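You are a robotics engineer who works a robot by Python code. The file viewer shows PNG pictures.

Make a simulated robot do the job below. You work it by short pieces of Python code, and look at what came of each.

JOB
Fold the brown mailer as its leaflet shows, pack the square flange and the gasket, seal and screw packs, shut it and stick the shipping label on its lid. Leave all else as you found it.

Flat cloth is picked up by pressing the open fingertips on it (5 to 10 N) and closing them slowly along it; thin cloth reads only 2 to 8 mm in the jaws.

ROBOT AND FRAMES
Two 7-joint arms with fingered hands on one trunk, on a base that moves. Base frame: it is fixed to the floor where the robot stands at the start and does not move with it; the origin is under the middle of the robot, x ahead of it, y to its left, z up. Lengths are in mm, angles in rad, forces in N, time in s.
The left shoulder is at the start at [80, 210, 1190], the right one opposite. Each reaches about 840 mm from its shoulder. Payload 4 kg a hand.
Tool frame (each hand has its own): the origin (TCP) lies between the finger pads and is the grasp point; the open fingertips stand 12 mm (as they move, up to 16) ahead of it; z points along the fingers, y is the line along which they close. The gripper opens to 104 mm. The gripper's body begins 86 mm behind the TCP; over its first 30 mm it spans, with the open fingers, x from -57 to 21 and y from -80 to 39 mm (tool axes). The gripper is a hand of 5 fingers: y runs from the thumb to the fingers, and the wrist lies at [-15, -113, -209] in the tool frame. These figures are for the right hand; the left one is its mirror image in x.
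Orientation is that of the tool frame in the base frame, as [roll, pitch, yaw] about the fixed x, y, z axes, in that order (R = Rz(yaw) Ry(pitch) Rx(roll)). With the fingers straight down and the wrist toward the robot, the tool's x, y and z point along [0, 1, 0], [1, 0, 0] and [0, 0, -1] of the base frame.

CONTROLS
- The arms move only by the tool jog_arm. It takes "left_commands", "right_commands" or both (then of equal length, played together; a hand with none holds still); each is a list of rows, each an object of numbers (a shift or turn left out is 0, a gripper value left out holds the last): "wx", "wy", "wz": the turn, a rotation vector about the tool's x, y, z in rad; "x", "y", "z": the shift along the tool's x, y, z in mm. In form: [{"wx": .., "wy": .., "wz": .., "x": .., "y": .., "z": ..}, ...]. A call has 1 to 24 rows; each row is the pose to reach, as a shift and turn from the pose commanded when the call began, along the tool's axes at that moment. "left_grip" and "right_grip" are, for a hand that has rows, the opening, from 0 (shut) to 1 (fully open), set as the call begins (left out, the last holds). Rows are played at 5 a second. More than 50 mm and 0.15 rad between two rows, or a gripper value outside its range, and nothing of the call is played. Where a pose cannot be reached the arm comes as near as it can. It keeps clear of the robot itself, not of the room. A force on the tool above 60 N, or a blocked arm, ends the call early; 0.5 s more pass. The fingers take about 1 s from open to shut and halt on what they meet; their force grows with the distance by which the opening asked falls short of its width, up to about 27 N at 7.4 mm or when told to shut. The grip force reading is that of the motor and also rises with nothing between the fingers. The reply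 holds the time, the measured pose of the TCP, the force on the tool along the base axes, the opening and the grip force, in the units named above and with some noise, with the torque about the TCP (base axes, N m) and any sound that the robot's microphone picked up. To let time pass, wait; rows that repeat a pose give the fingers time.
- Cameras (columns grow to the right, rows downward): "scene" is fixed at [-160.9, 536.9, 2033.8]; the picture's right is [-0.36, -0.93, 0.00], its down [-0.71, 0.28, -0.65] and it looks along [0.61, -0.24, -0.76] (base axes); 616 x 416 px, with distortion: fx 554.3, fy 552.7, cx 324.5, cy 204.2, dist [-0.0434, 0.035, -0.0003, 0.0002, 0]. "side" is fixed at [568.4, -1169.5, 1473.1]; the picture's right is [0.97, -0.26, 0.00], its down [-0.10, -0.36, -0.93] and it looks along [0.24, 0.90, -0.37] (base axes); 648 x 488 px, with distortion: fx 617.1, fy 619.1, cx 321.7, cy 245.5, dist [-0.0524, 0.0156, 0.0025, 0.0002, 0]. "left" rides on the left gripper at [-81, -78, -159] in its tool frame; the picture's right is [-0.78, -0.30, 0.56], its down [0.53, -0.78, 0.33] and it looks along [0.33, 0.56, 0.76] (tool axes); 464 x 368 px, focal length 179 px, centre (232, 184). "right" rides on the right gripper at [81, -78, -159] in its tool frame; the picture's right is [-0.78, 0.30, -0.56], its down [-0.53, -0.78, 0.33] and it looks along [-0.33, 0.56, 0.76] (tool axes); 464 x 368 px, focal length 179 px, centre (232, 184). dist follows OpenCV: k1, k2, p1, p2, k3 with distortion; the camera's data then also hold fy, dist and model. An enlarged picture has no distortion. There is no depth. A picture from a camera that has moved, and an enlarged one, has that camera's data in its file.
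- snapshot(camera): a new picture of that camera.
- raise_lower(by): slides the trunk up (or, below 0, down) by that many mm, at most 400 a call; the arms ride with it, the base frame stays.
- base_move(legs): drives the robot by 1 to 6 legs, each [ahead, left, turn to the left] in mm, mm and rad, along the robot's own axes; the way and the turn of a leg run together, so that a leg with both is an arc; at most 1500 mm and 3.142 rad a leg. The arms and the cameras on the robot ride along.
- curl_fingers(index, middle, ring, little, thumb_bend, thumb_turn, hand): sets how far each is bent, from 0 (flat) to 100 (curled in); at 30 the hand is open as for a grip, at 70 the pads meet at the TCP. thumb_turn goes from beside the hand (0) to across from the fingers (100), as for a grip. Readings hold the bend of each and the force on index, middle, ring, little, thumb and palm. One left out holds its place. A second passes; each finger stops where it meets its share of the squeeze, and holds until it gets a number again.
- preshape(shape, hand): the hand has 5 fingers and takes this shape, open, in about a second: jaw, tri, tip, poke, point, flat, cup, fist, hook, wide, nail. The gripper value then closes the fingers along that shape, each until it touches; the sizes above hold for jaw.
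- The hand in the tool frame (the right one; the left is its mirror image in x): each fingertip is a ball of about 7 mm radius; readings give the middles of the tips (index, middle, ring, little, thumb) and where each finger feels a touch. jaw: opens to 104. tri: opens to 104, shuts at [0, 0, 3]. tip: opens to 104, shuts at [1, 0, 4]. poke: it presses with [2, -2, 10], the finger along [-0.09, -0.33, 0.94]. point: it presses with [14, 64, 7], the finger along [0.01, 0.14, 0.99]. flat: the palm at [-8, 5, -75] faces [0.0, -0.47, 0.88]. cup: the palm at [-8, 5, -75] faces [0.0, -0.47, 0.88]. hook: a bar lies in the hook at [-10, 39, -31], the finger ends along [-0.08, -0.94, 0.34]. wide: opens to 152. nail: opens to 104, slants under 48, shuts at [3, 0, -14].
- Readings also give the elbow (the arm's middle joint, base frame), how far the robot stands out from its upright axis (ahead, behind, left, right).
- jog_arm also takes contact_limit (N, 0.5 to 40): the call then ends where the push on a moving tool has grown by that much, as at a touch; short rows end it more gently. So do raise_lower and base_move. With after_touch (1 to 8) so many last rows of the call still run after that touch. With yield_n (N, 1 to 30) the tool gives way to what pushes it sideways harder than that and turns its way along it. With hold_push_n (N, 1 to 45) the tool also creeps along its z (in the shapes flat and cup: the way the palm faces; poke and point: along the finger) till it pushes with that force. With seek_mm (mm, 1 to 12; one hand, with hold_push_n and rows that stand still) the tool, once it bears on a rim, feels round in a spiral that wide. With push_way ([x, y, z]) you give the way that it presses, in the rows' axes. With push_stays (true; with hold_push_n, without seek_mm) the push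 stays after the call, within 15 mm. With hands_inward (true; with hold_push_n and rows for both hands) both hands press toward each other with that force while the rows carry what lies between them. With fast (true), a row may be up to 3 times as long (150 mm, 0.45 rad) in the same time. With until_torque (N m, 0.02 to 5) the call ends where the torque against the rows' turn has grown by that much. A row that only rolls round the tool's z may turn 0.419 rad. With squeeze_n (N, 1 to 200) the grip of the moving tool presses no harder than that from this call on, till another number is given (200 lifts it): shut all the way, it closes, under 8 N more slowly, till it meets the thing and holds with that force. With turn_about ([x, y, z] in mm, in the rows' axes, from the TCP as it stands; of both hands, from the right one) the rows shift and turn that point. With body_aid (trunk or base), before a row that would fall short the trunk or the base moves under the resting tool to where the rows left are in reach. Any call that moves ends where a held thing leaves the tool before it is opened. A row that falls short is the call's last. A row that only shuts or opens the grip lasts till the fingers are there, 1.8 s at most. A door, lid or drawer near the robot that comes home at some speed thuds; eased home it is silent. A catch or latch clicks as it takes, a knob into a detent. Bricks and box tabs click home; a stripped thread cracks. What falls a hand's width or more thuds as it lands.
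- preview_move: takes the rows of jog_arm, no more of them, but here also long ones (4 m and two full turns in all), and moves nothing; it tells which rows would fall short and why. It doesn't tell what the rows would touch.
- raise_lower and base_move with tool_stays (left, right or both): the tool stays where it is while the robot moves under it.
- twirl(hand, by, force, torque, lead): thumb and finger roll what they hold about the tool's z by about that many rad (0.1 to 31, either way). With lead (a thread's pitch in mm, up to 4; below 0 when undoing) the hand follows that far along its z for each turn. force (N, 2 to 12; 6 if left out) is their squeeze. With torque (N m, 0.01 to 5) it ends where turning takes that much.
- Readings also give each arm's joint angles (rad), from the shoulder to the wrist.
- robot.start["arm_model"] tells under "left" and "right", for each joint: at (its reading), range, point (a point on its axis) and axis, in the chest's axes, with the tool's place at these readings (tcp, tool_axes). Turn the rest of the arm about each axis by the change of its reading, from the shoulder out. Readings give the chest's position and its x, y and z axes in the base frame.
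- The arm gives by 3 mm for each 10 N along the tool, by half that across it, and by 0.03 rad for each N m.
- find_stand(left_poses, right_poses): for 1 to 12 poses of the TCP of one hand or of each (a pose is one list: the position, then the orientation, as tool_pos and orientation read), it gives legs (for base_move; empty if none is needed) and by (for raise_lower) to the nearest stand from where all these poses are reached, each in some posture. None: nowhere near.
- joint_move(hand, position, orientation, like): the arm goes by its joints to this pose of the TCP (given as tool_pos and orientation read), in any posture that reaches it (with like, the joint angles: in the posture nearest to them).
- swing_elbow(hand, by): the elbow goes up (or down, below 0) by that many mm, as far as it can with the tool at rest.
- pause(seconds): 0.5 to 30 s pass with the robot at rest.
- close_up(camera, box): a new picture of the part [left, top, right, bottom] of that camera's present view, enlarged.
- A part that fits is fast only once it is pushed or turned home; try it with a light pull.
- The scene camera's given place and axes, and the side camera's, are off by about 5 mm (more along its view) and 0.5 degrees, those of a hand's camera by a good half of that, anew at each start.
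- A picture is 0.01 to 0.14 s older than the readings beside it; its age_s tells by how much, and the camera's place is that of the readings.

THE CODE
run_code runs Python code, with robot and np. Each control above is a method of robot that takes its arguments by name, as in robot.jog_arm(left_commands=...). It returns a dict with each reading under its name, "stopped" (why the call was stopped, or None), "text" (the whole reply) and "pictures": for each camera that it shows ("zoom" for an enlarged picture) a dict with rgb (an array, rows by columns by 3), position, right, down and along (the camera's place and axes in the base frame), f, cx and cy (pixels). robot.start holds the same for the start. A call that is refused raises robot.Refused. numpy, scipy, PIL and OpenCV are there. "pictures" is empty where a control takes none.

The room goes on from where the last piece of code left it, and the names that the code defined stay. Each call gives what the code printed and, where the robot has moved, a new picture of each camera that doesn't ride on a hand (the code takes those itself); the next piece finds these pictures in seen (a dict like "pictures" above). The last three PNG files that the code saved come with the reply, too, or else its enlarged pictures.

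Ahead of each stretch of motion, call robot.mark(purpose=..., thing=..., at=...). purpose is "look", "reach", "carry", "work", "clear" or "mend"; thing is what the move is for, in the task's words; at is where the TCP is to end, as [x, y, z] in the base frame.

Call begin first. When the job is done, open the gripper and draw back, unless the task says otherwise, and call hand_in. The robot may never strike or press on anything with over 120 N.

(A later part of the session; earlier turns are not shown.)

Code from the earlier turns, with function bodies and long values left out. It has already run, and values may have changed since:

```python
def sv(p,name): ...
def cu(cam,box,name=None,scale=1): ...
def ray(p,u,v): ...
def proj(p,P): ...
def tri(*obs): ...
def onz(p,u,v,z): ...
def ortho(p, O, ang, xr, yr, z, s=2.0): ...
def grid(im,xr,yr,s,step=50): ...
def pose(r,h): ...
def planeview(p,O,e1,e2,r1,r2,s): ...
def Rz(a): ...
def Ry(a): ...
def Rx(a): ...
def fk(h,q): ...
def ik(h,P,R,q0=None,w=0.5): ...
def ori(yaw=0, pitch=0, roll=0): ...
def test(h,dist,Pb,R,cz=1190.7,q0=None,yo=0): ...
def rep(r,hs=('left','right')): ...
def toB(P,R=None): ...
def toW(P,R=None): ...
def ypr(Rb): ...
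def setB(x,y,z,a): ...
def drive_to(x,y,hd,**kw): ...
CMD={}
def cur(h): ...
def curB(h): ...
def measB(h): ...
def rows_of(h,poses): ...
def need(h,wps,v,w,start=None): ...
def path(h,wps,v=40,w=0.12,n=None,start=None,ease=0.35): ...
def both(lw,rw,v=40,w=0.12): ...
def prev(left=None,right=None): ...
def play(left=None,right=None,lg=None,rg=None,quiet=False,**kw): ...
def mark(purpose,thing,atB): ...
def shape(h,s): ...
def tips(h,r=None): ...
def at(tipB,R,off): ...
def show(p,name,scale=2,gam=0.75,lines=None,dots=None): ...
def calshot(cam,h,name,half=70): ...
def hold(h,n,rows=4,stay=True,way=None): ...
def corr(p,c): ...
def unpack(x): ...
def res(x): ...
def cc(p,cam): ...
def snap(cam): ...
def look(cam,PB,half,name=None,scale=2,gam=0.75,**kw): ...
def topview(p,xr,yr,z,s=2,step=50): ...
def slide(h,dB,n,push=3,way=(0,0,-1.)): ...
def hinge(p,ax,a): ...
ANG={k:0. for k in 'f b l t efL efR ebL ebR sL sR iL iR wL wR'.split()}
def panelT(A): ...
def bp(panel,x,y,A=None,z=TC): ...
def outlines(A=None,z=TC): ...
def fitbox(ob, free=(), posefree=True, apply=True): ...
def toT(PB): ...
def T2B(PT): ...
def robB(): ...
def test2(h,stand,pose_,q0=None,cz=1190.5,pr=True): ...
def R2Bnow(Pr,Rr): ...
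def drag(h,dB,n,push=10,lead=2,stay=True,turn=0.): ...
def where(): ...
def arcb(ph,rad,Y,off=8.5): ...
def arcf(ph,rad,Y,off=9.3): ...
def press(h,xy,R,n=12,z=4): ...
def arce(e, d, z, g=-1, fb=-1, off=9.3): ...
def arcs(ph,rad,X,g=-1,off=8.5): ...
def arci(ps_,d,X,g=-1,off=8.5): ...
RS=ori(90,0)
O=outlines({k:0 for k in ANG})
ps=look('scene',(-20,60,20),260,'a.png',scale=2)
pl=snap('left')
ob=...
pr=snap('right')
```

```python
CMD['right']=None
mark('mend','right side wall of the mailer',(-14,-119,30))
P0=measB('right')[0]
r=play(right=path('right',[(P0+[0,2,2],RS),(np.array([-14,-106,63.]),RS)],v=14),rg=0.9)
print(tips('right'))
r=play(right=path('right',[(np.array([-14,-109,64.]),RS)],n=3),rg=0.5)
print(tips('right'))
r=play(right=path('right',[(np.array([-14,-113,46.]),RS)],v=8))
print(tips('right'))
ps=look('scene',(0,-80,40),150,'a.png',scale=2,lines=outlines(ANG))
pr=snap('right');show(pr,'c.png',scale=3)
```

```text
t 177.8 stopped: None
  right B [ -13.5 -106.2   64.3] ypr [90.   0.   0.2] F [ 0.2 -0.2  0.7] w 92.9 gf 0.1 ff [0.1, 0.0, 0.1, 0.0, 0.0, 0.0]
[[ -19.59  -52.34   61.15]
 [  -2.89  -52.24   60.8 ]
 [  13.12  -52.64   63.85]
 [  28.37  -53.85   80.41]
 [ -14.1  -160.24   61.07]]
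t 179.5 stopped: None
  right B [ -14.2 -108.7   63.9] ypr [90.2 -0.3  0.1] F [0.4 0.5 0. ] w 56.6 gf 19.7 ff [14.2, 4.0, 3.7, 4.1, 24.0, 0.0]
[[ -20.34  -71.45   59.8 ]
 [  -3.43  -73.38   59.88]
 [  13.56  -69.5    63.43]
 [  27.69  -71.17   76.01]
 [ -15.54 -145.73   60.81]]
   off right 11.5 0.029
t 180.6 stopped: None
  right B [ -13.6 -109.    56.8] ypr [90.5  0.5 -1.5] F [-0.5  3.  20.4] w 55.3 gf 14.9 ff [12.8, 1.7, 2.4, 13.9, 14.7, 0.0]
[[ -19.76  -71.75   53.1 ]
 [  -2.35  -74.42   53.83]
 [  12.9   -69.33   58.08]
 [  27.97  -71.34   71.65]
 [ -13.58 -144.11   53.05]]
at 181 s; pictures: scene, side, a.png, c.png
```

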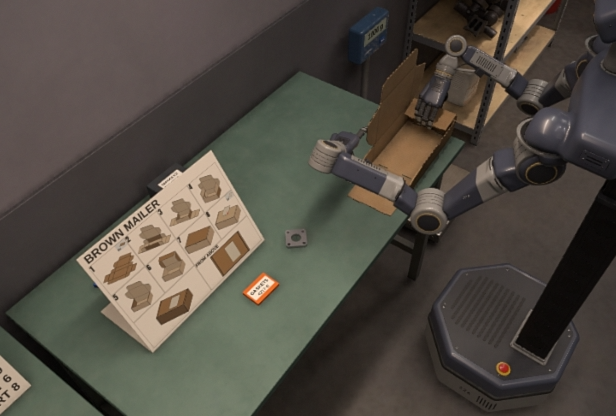

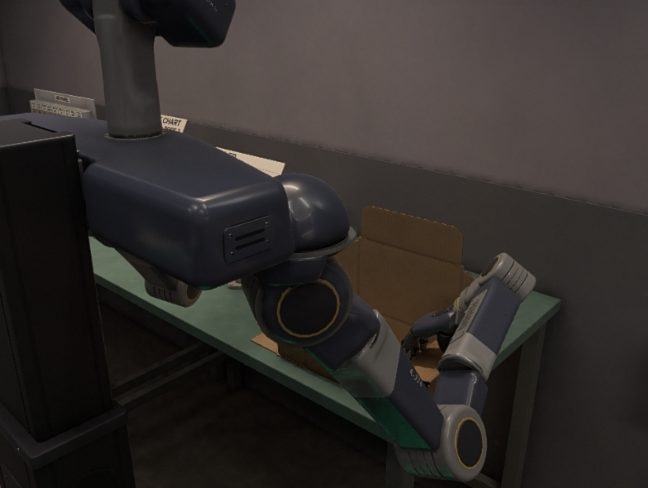

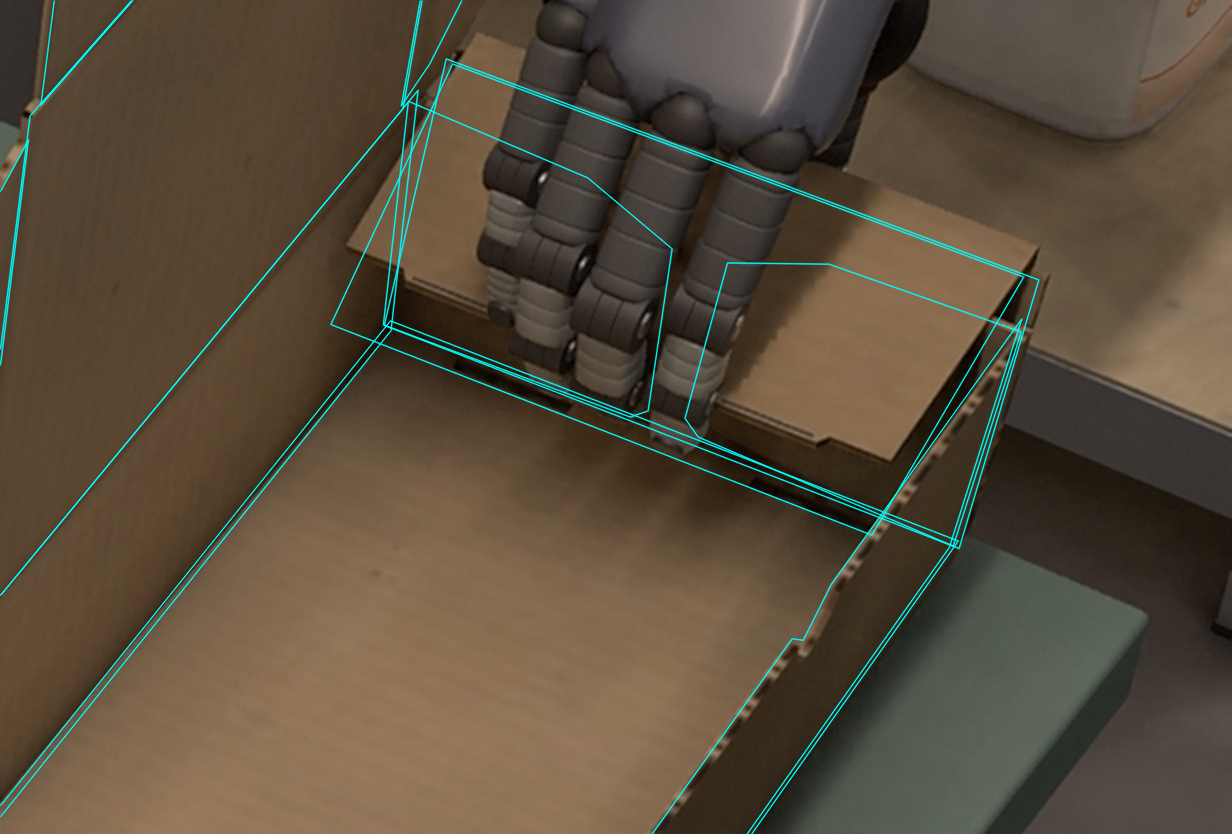

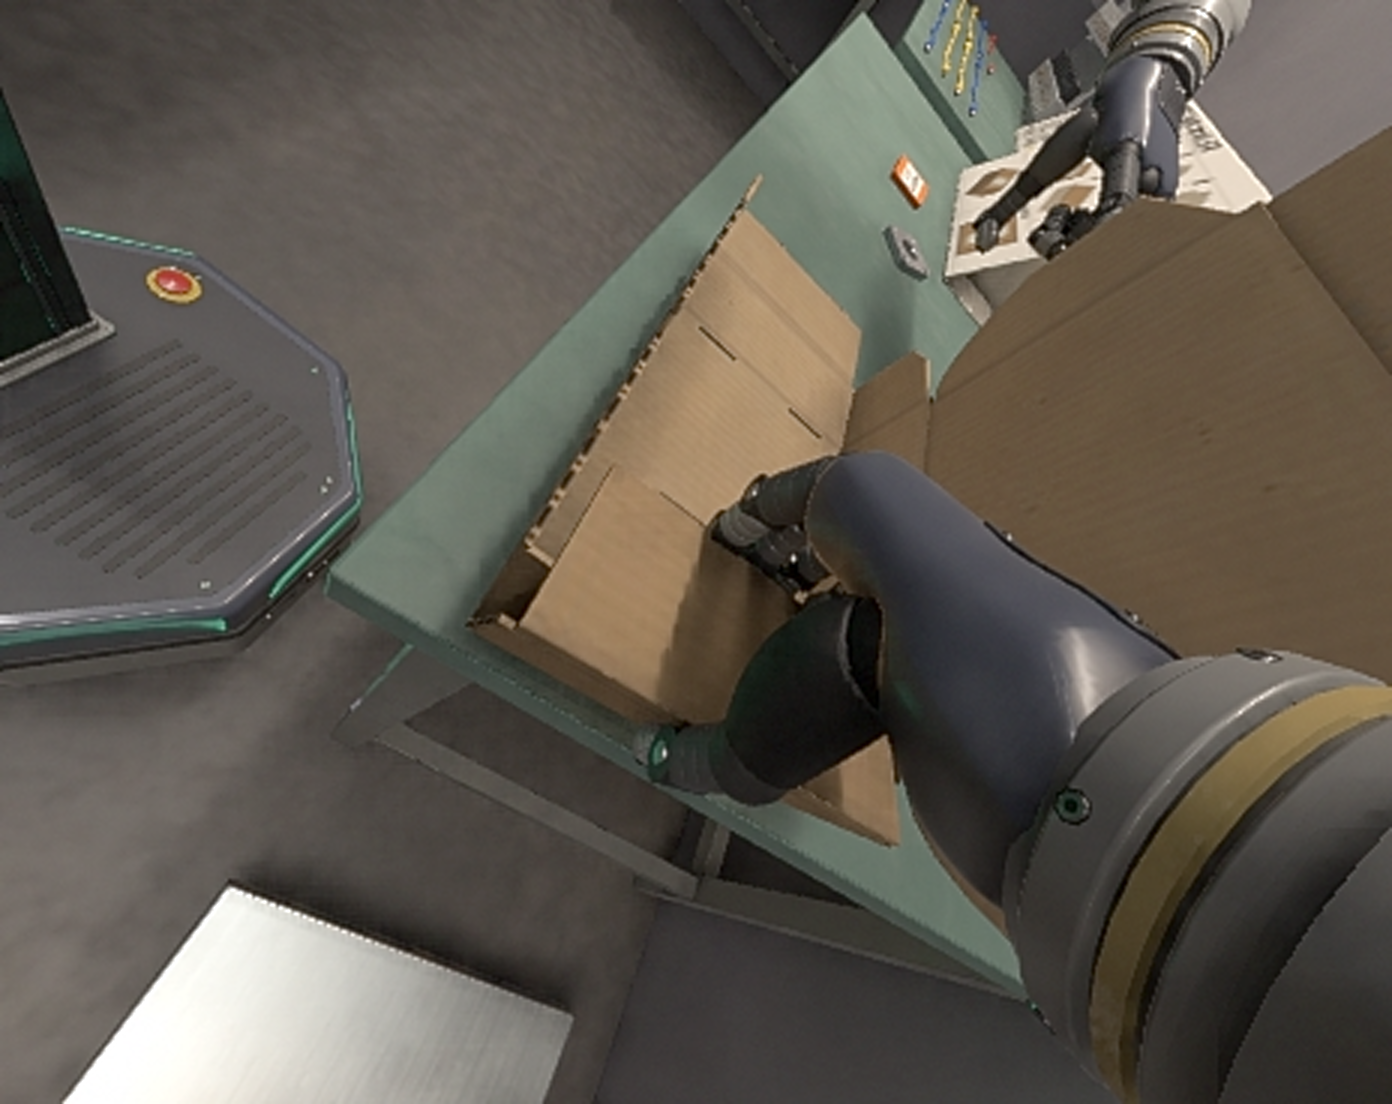

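```python
pr2=pr
for nm,a,b in [('edge front',(891,461),(612,467)),('top front',(1038,246),(520,623)),('top back',(478,35),(897,845))]:
    X,e=tri((ps,a[0]/2,a[1]/2),(pr,b[0]/3,b[1]/3));print(nm,toB(X).round(1),e)
pl=snap('left');show(pl,'b.png',scale=3,lines=outlines(ANG))
ps2=look('scene',(-20,60,20),260,'a.png',scale=2,lines=outlines(ANG))
```

```text
edge front [-73.4 -69.9  67.5] [0.0, 0.0]
top front [ -77.4 -142.    84.5] [0.2, 0.2]
top back [  74.2 -143.8   83.7] [0.3, 0.3]
at 181 s; pictures: b.png, a.png
```

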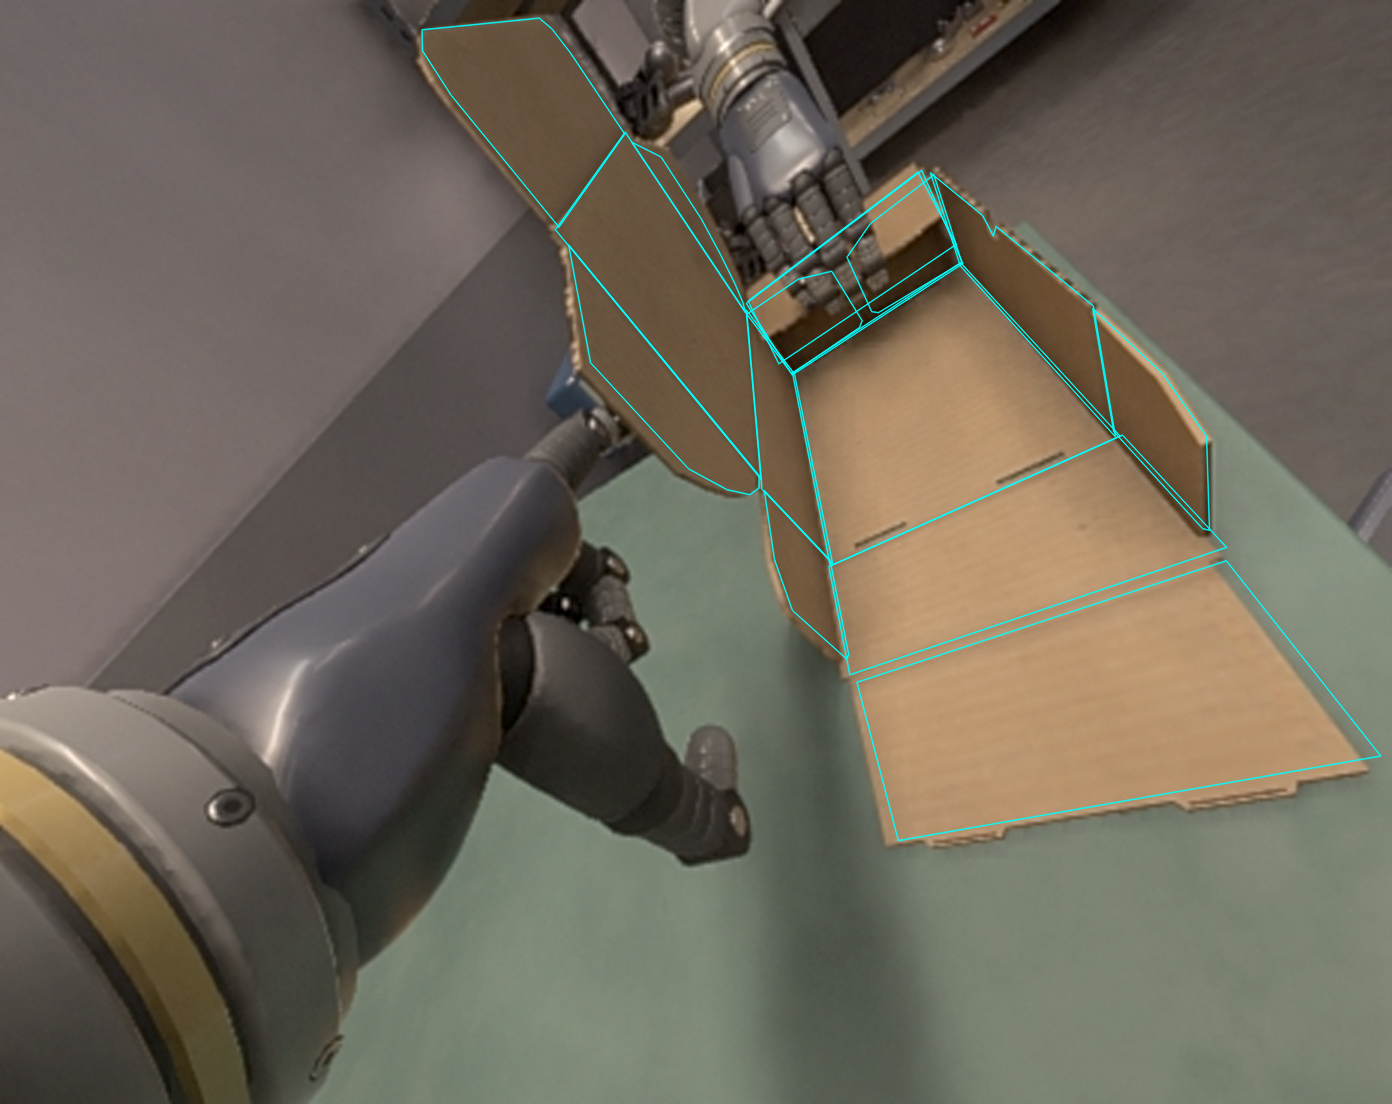

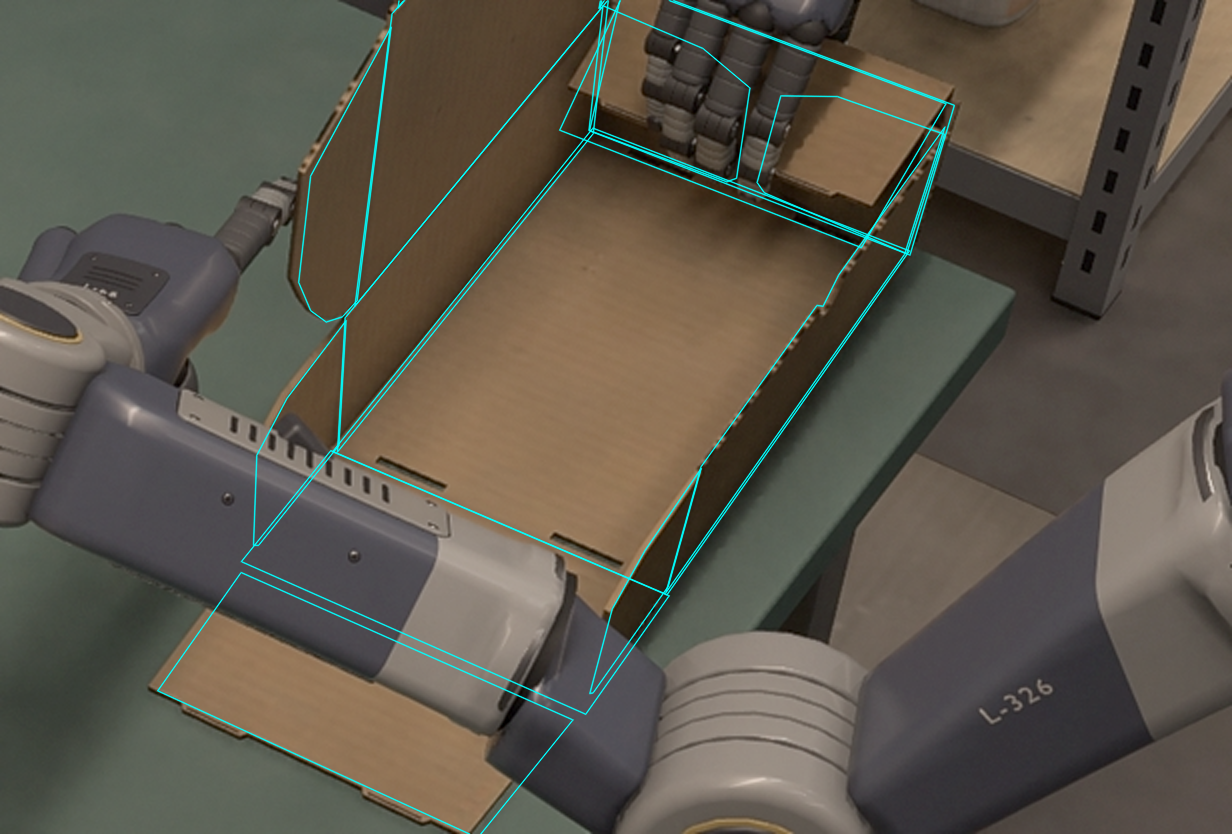

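```python
CMD['right']=toW(np.array([-14,-113,46.]),RS)
mark('mend','right side wall of the mailer',(-14,-104,50))
V=lambda *a:np.array(a,float)
r=play(right=[(V(-14,-109,54),RS),(V(-14,-108,56),RS),(V(-14,-107,56),RS)]+path('right',[(V(-14,-107,88),RS),(V(-14,-120,96),RS)],v=14,start=(V(-14,-107,56),RS)),rg=0.85)
print(tips('right'))
pr=snap('right');show(pr,'c.png',scale=3)
ps=look('scene',(0,-80,40),150,'a.png',scale=2,lines=outlines(ANG))
```

```text
t 182.6 stopped: None
  right B [ -13.8 -120.    97. ] ypr [90.1  0.   0.2] F [-0.1 -0.3  0.5] w 86.7 gf 0.1 ff [0.0, 0.1, 0.1, 0.0, 0.0, 0.0]
[[ -20.22  -68.83   92.95]
 [  -3.22  -68.8    93.  ]
 [  12.99  -68.57   96.85]
 [  28.13  -68.45  112.  ]
 [ -13.62 -171.82   93.97]]
at 183 s; pictures: scene, side, c.png, a.png
```

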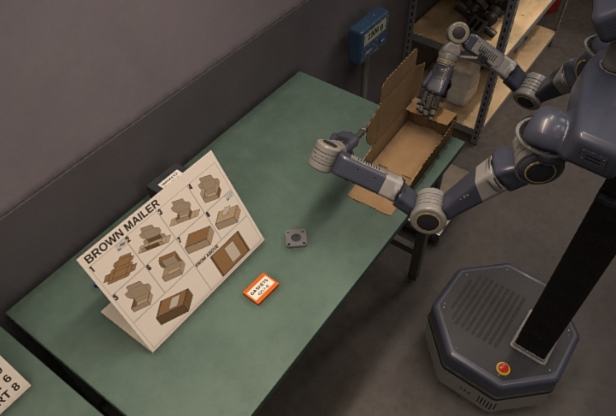

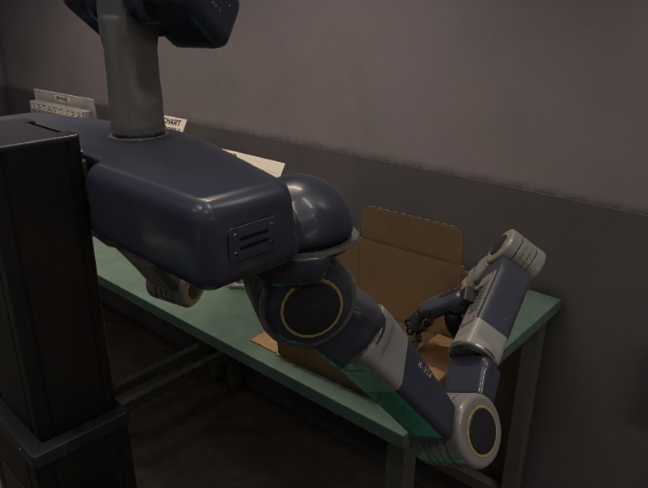

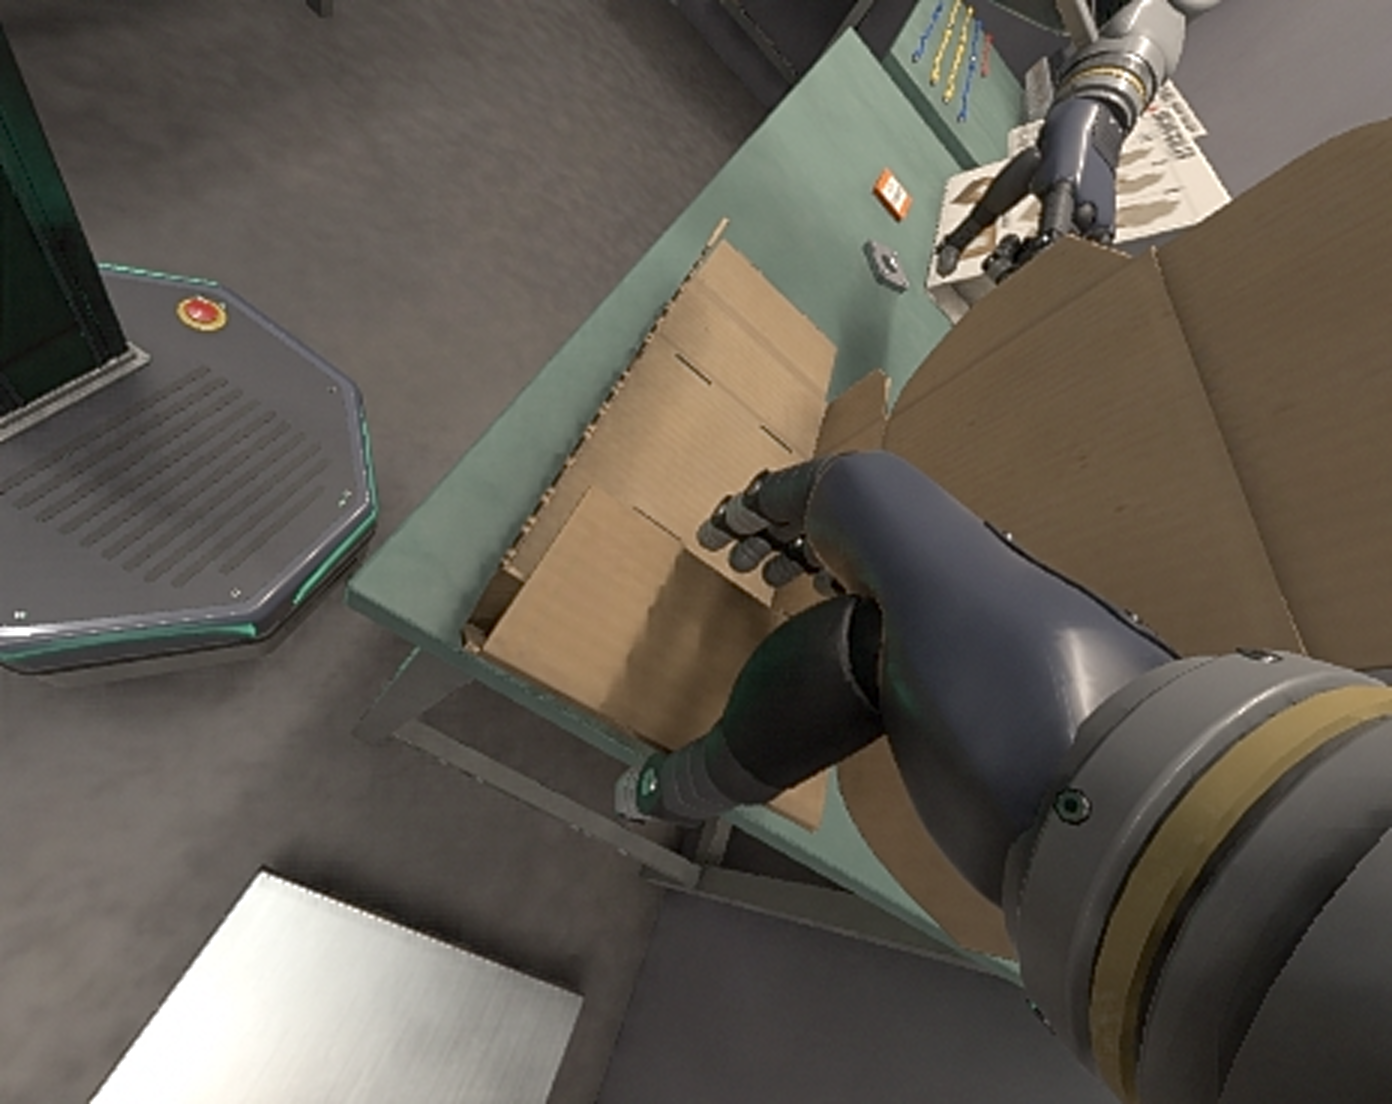

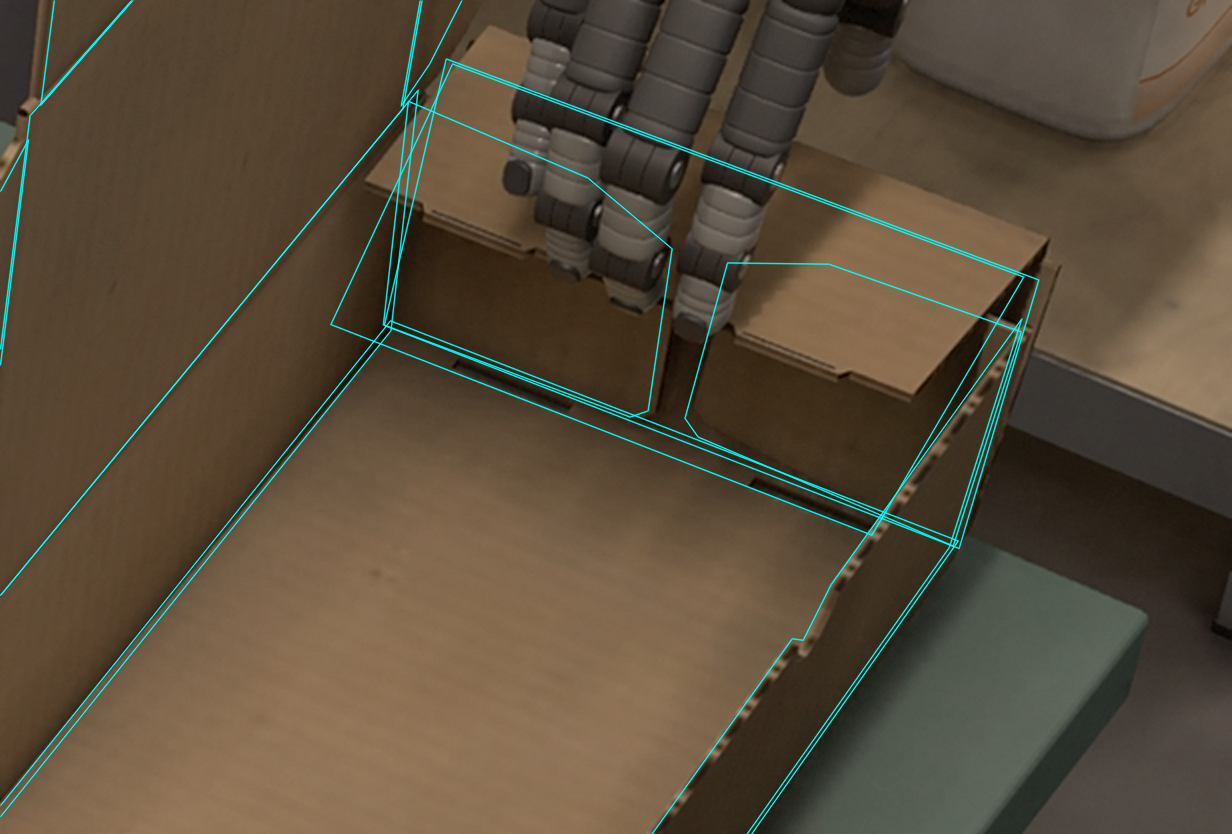

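```python
for nm,a,b in [('edge front',(912,394),(590,485)),('top front',(1047,239),(481,652)),('top back',(491,26),(817,829))]:
    X,e=tri((ps,a[0]/2,a[1]/2),(pr,b[0]/3,b[1]/3));print(nm,toB(X).round(1),e)
for u,v in [(453,363),(572,405),(751,481),(876,526)]:
    print(toB(onz(ps,u/2,v/2,802.6)).round(1))
for u,v in [(377,459),(446,486),(550,535),(622,563)]:
    print(toB(onz(ps2,u/2,v/2,802.6)).round(1))
print(toB(onz(ps2,149/2,688/2,802.6)).round(1))
```

```text
edge front [-73.3 -74.9  84.8] [0.1, 0.1]
top front [ -76.5 -150.2   80.8] [0.2, 0.2]
top back [  74.4 -151.5   82.1] [0.4, 0.4]
[  57.9 -118.6    2.6]
[  25.  -120.1    2.6]
[ -25.8 -117.8    2.6]
[ -59.4 -119.1    2.6]
[ 60.5 119.    2.6]
[ 28.  117.7   2.6]
[-22.6 120.1   2.6]
[-55.4 118.6   2.6]
[ 76.5 284.3   2.6]
at 183 s; pictures: none, as the robot has not moved
```

```python
mark('work','right side wall of the mailer',(-14,-104,50))
pts=[(V(-14,-125,96),RS),(V(-14,-129,96),RS),(V(-14,-129,94),RS)]+path('right',[(V(-14,-122,82),RS),(V(-14,-110,72),RS),(V(-14,-104,61),RS),(V(-14,-104,50),RS)],v=9,start=(V(-14,-129,94),RS))
r=play(right=pts,rg=0.5)
print(tips('right'),tips('left')[0],r['left_force'])
ANG['sR']=90;ANG['iR']=133
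pr=snap('right');show(pr,'c.png',scale=3,lines=outlines(ANG))
ps=look('scene',(0,-80,40),150,'a.png',scale=2,lines=outlines(ANG))
```

```text
t 185.0 stopped: None
  right B [ -14.2 -103.8   51.9] ypr [90.2  0.   0.3] F [-0.1 -0.7  1.3] w 36.5 gf 1.7 ff [1.0, 0.0, 0.1, 0.0, 0.7, 0.1]
[[ -20.35  -82.79   48.94]
 [  -4.15  -81.12   48.96]
 [  12.57  -84.76   51.48]
 [  27.92  -82.5    63.6 ]
 [ -13.75 -130.36   50.28]] [ 93.58 165.36 170.3 ] [0.7, 0.2, 0.5]
at 185 s; pictures: scene, side, c.png, a.png
```

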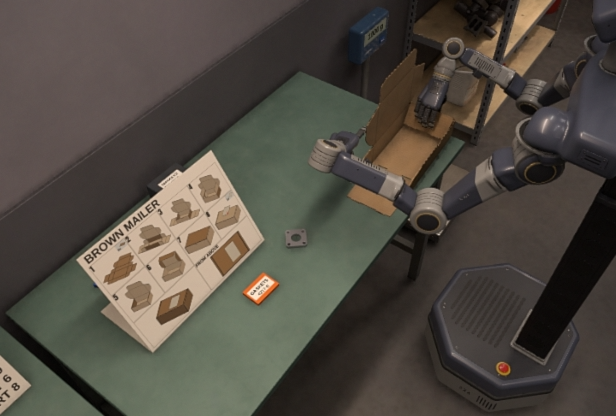

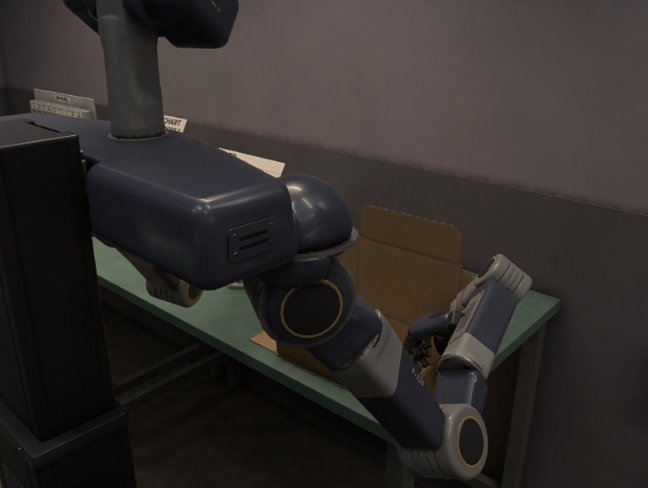

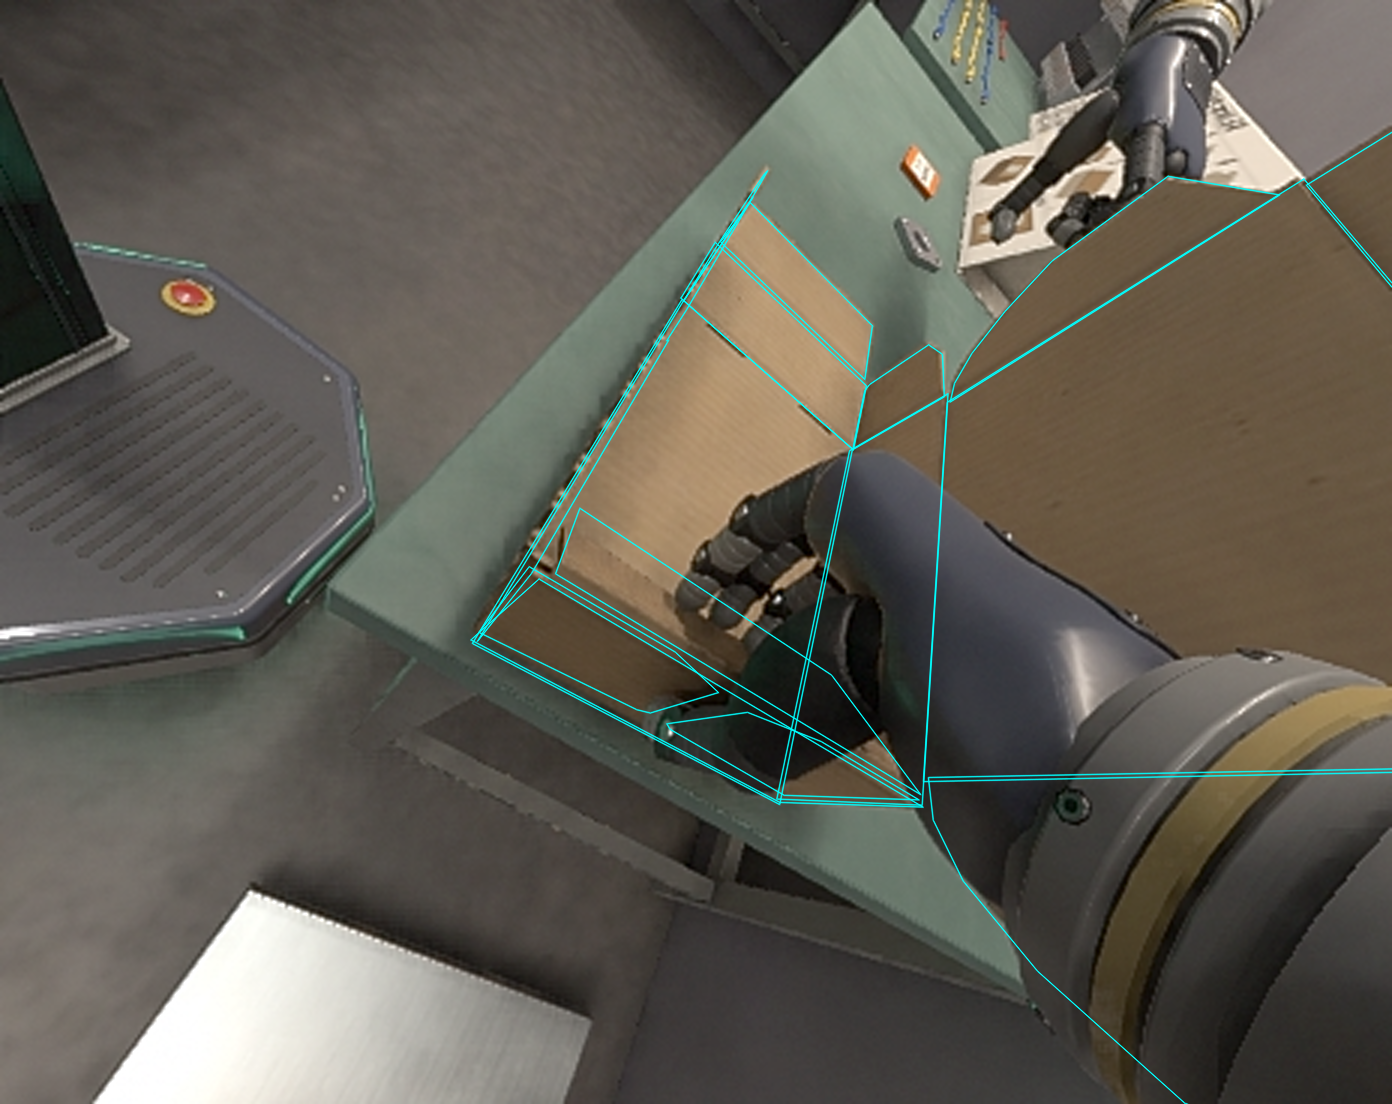

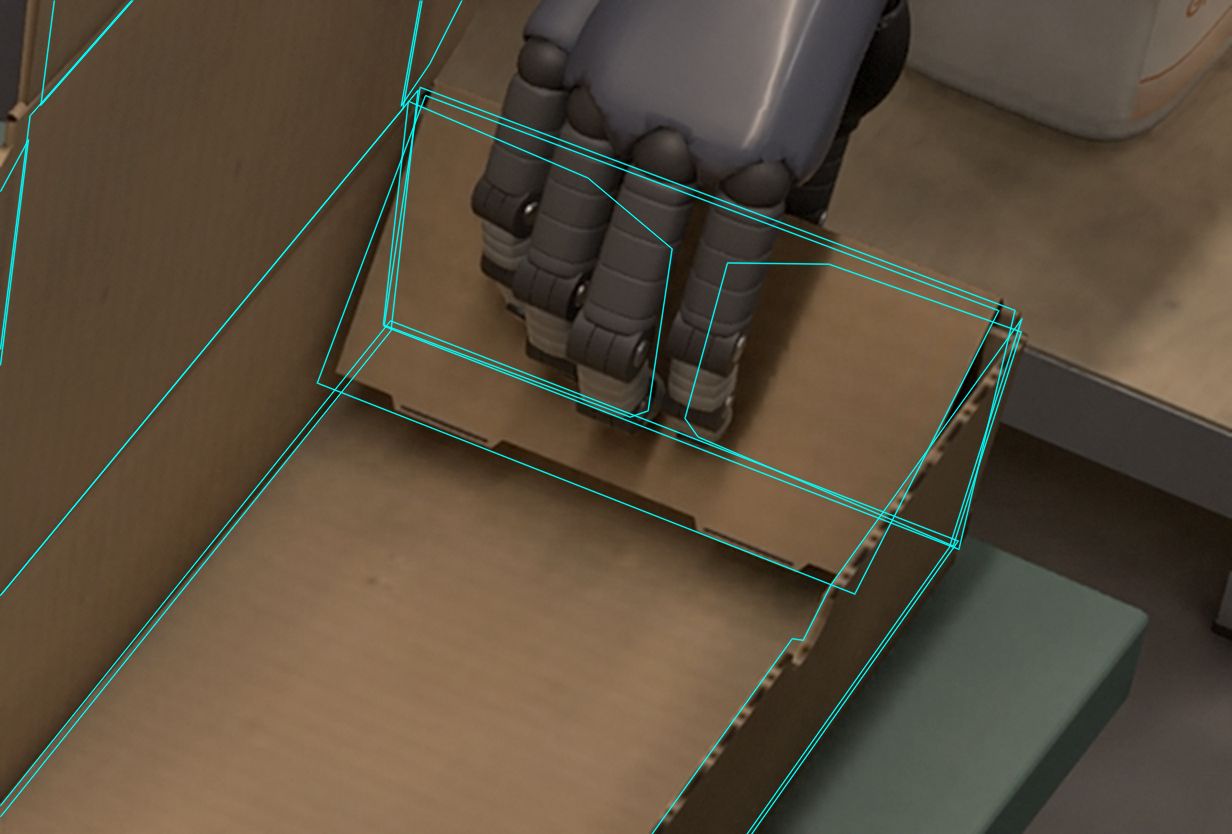

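```python
mark('work','right side wall of the mailer',(-14,-119,30))
pts=path('right',[(V(-14,-109,41),RS),(V(-14,-119,31),RS)],n=5)+[(V(-14,-119,31),RS)]*4
r=play(right=pts,rg=0,squeeze_n=200)
print(tips('right'),tips('left')[0],r['left_force'])
ANG['iR']=180
pr=snap('right');show(pr,'c.png',scale=3,lines=outlines(ANG))
ps=look('scene',(0,-80,40),150,'a.png',scale=2)
```

```text
off right 13.0 0.016
t 187.2 stopped: None
  right B [ -13.2 -115.1   43.4] ypr [90.4  0.7 -0.4] F [-1.   5.1 22.7] w 14.7 gf 27.0 ff [17.5, 7.0, 1.4, 1.2, 19.8, 0.0]
[[ -19.45 -103.94   40.2 ]
 [  -3.46 -103.64   41.41]
 [  13.62 -104.66   44.92]
 [  28.65 -105.1    55.72]
 [ -14.16 -122.25   44.2 ]] [ 93.1  166.57 169.87] [0.2, 0.0, 1.0]
at 187 s; pictures: scene, side, c.png, a.png
```

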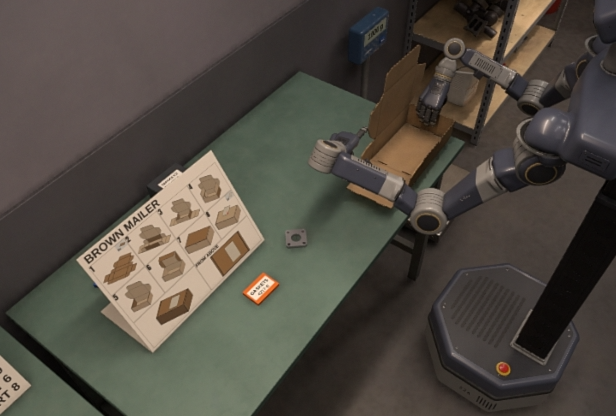

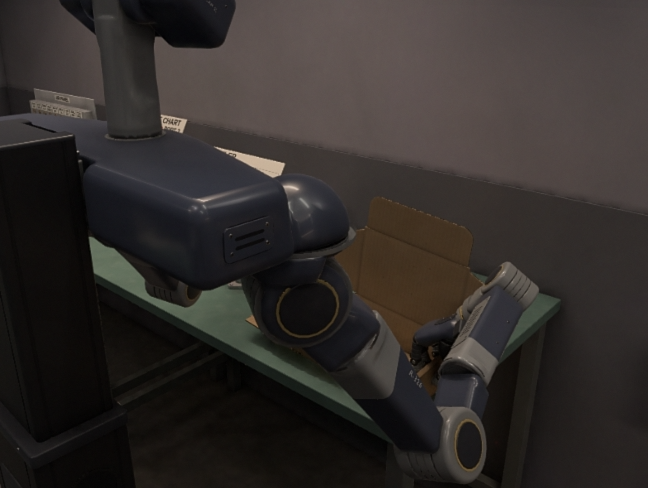

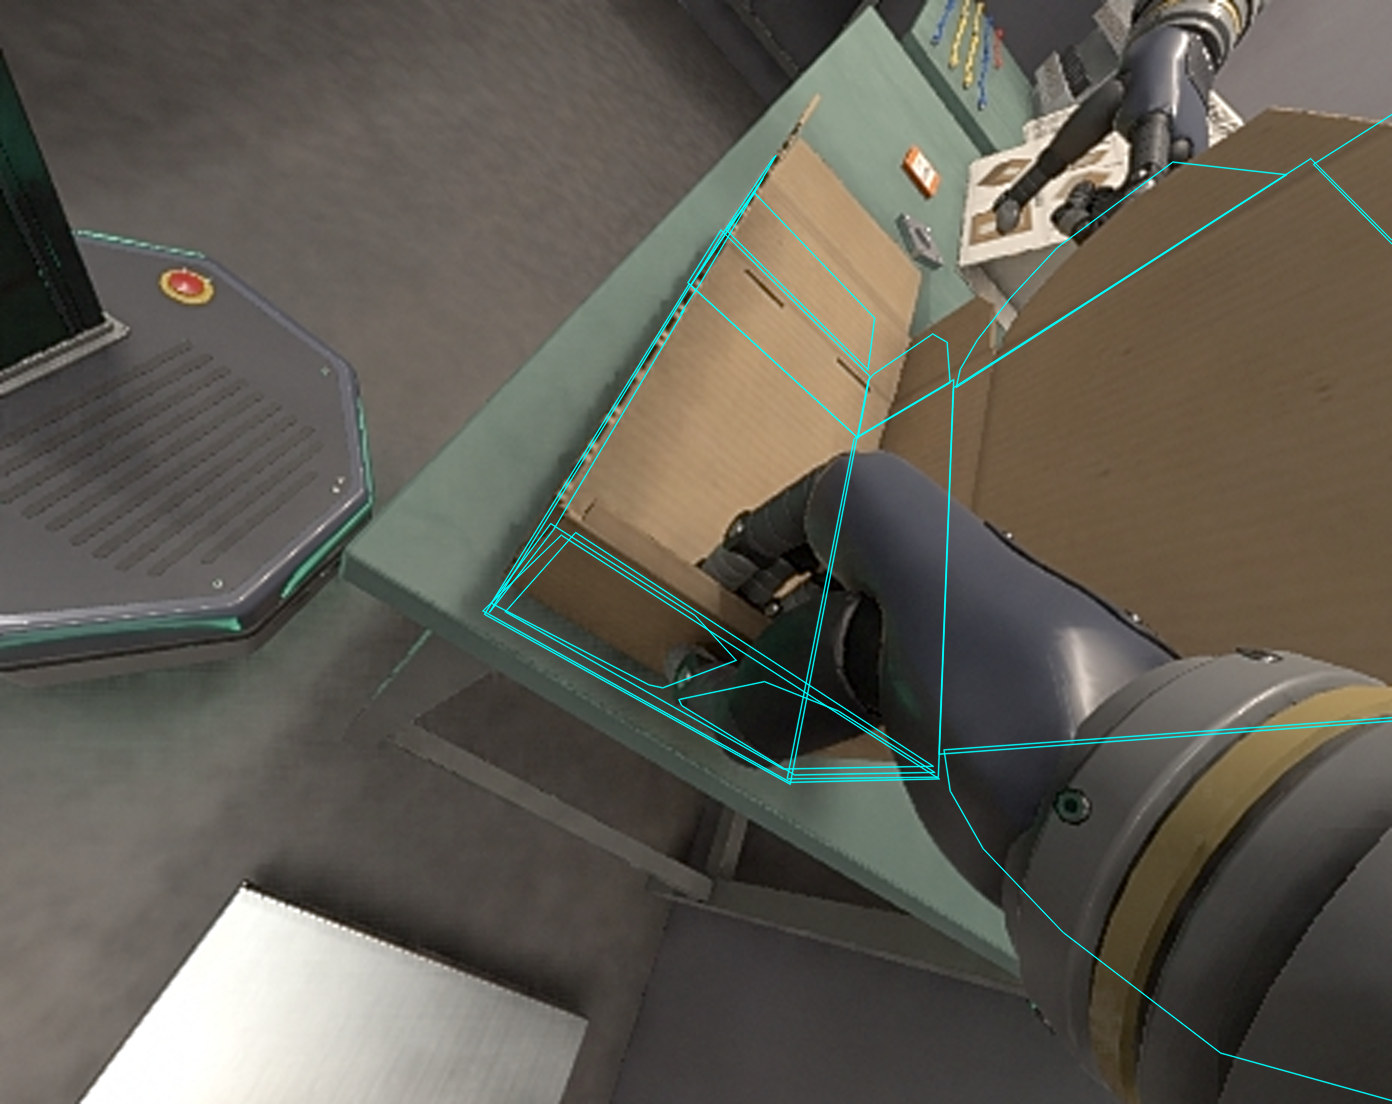

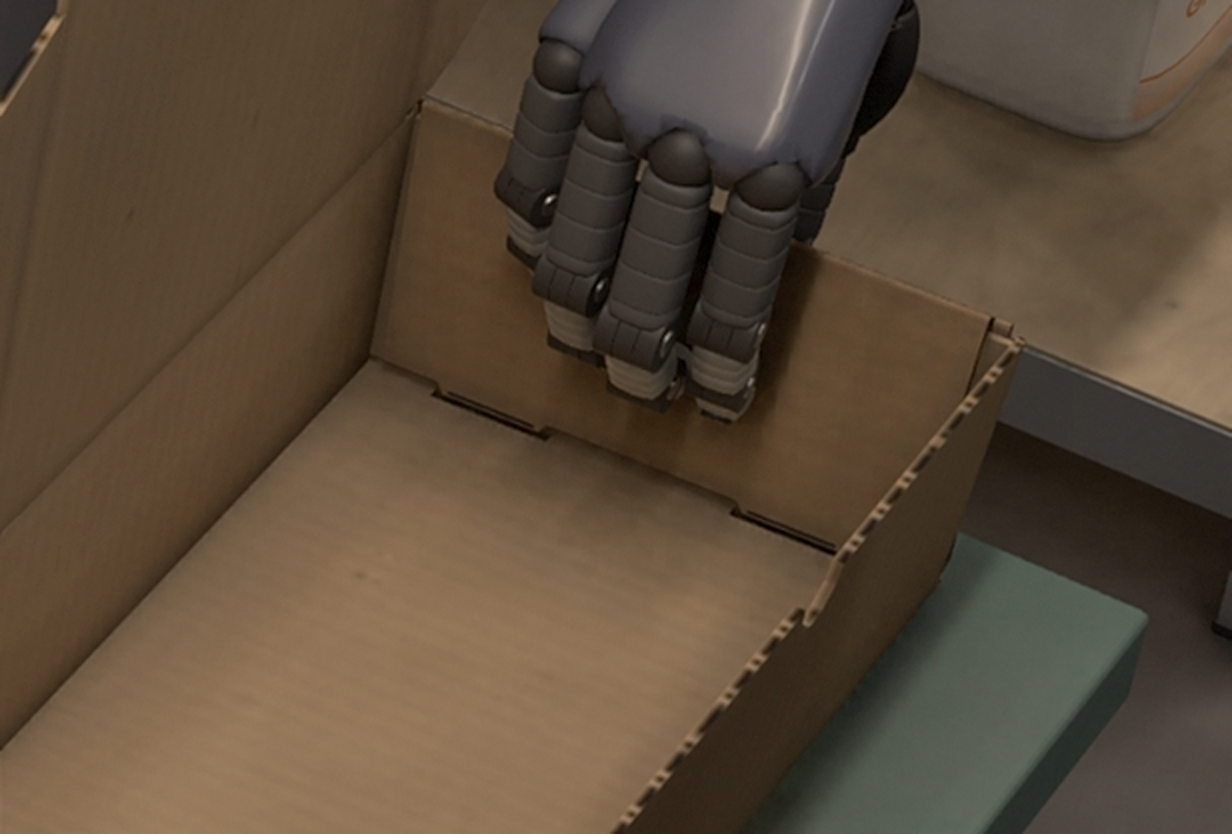

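```python
print(r['text'])
ps=look('scene',(0,-105,20),95,'a.png',scale=2,gam=0.6)
pl=cc(cu('left',[230,40,350,135]),'left');show(pl,'b.png',scale=3,gam=0.6)
pz=cc(cu('right',[150,140,270,235]),'right');show(pz,'c.png',scale=3,gam=0.6)
```

```text
time_s: 187.2
left_tool_pos: [869.8, 42.4, 916.8]
left_orientation: [2.823, -0.001, 0.811]
left_force: [0.2, 0.0, 1.0]
left_mean force: [-0.04, -0.16, -0.09]
left_torque: [0.04, 0.02, -0.01]
left_grip_width: 116.5
left_grip_force: 0.2
left_shape: fingers
left_bend: [0.0, 93.0, 95.0, 96.0, 38.0, 100.0]
left_finger forces: [0.0, 0.0, 0.0, 0.0, 0.0, 0.0]
left_fingertips: [[-10.9, 95.5, -24.4], [9.2, -4.1, -46.5], [23.8, -7.3, -55.0], [36.3, -7.0, -62.1], [-0.1, -33.5, -12.6]]
left_joint angles: [0.506, 0.824, -0.166, 1.068, 1.129, -1.813, -1.36]
left_elbow: [578.6, -47.1, 970.5]
right_tool_pos: [1003.6, -312.7, 843.4]
right_orientation: [3.129, 0.007, -2.501]
right_force: [-3.8, 3.5, 22.7]
right_mean force: [-3.96, 3.54, 22.34]
right_torque: [0.17, 0.08, 0.09]
right_grip_width: 14.7
right_grip_force: 27.0
right_shape: jaw
right_bend: [69.0, 68.0, 68.0, 70.0, 64.0, 100.0]
right_finger forces: [17.5, 7.0, 1.4, 1.2, 19.8, 0.0]
right_fingertips: [[6.2, 11.2, 3.3], [-9.8, 11.4, 2.2], [-26.9, 10.3, -1.2], [-42.0, 9.9, -11.9], [1.0, -7.1, -0.9]]
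right_touch: [[6.1, 7.1, 2.9], [-10.2, 6.6, 3.6], [-27.2, 6.8, 0.0], [-41.8, 4.8, -11.7], [1.1, -2.7, 0.0]]
right_joint angles: [0.52, 0.707, -0.709, 1.302, 1.121, -1.728, -1.332]
right_elbow: [878.9, -597.6, 952.1]
right joints allow a turn about the tool's z of: [2.793, -1.92]
trunk travel left (down, up): [-565.0, 275.0]
robot x, y, heading: [518.9, -451.4, 0.543]
stands out: [613.0, 270.0, 463.0, 376.0]
chest position: [517.5, -446.9, 1189.8]
chest axes: [[0.8557, 0.5174, -0.0005], [-0.5174, 0.8557, -0.0016], [-0.0004, 0.0016, 1.0]]
at 187 s; pictures: a.png, b.png, c.png
```

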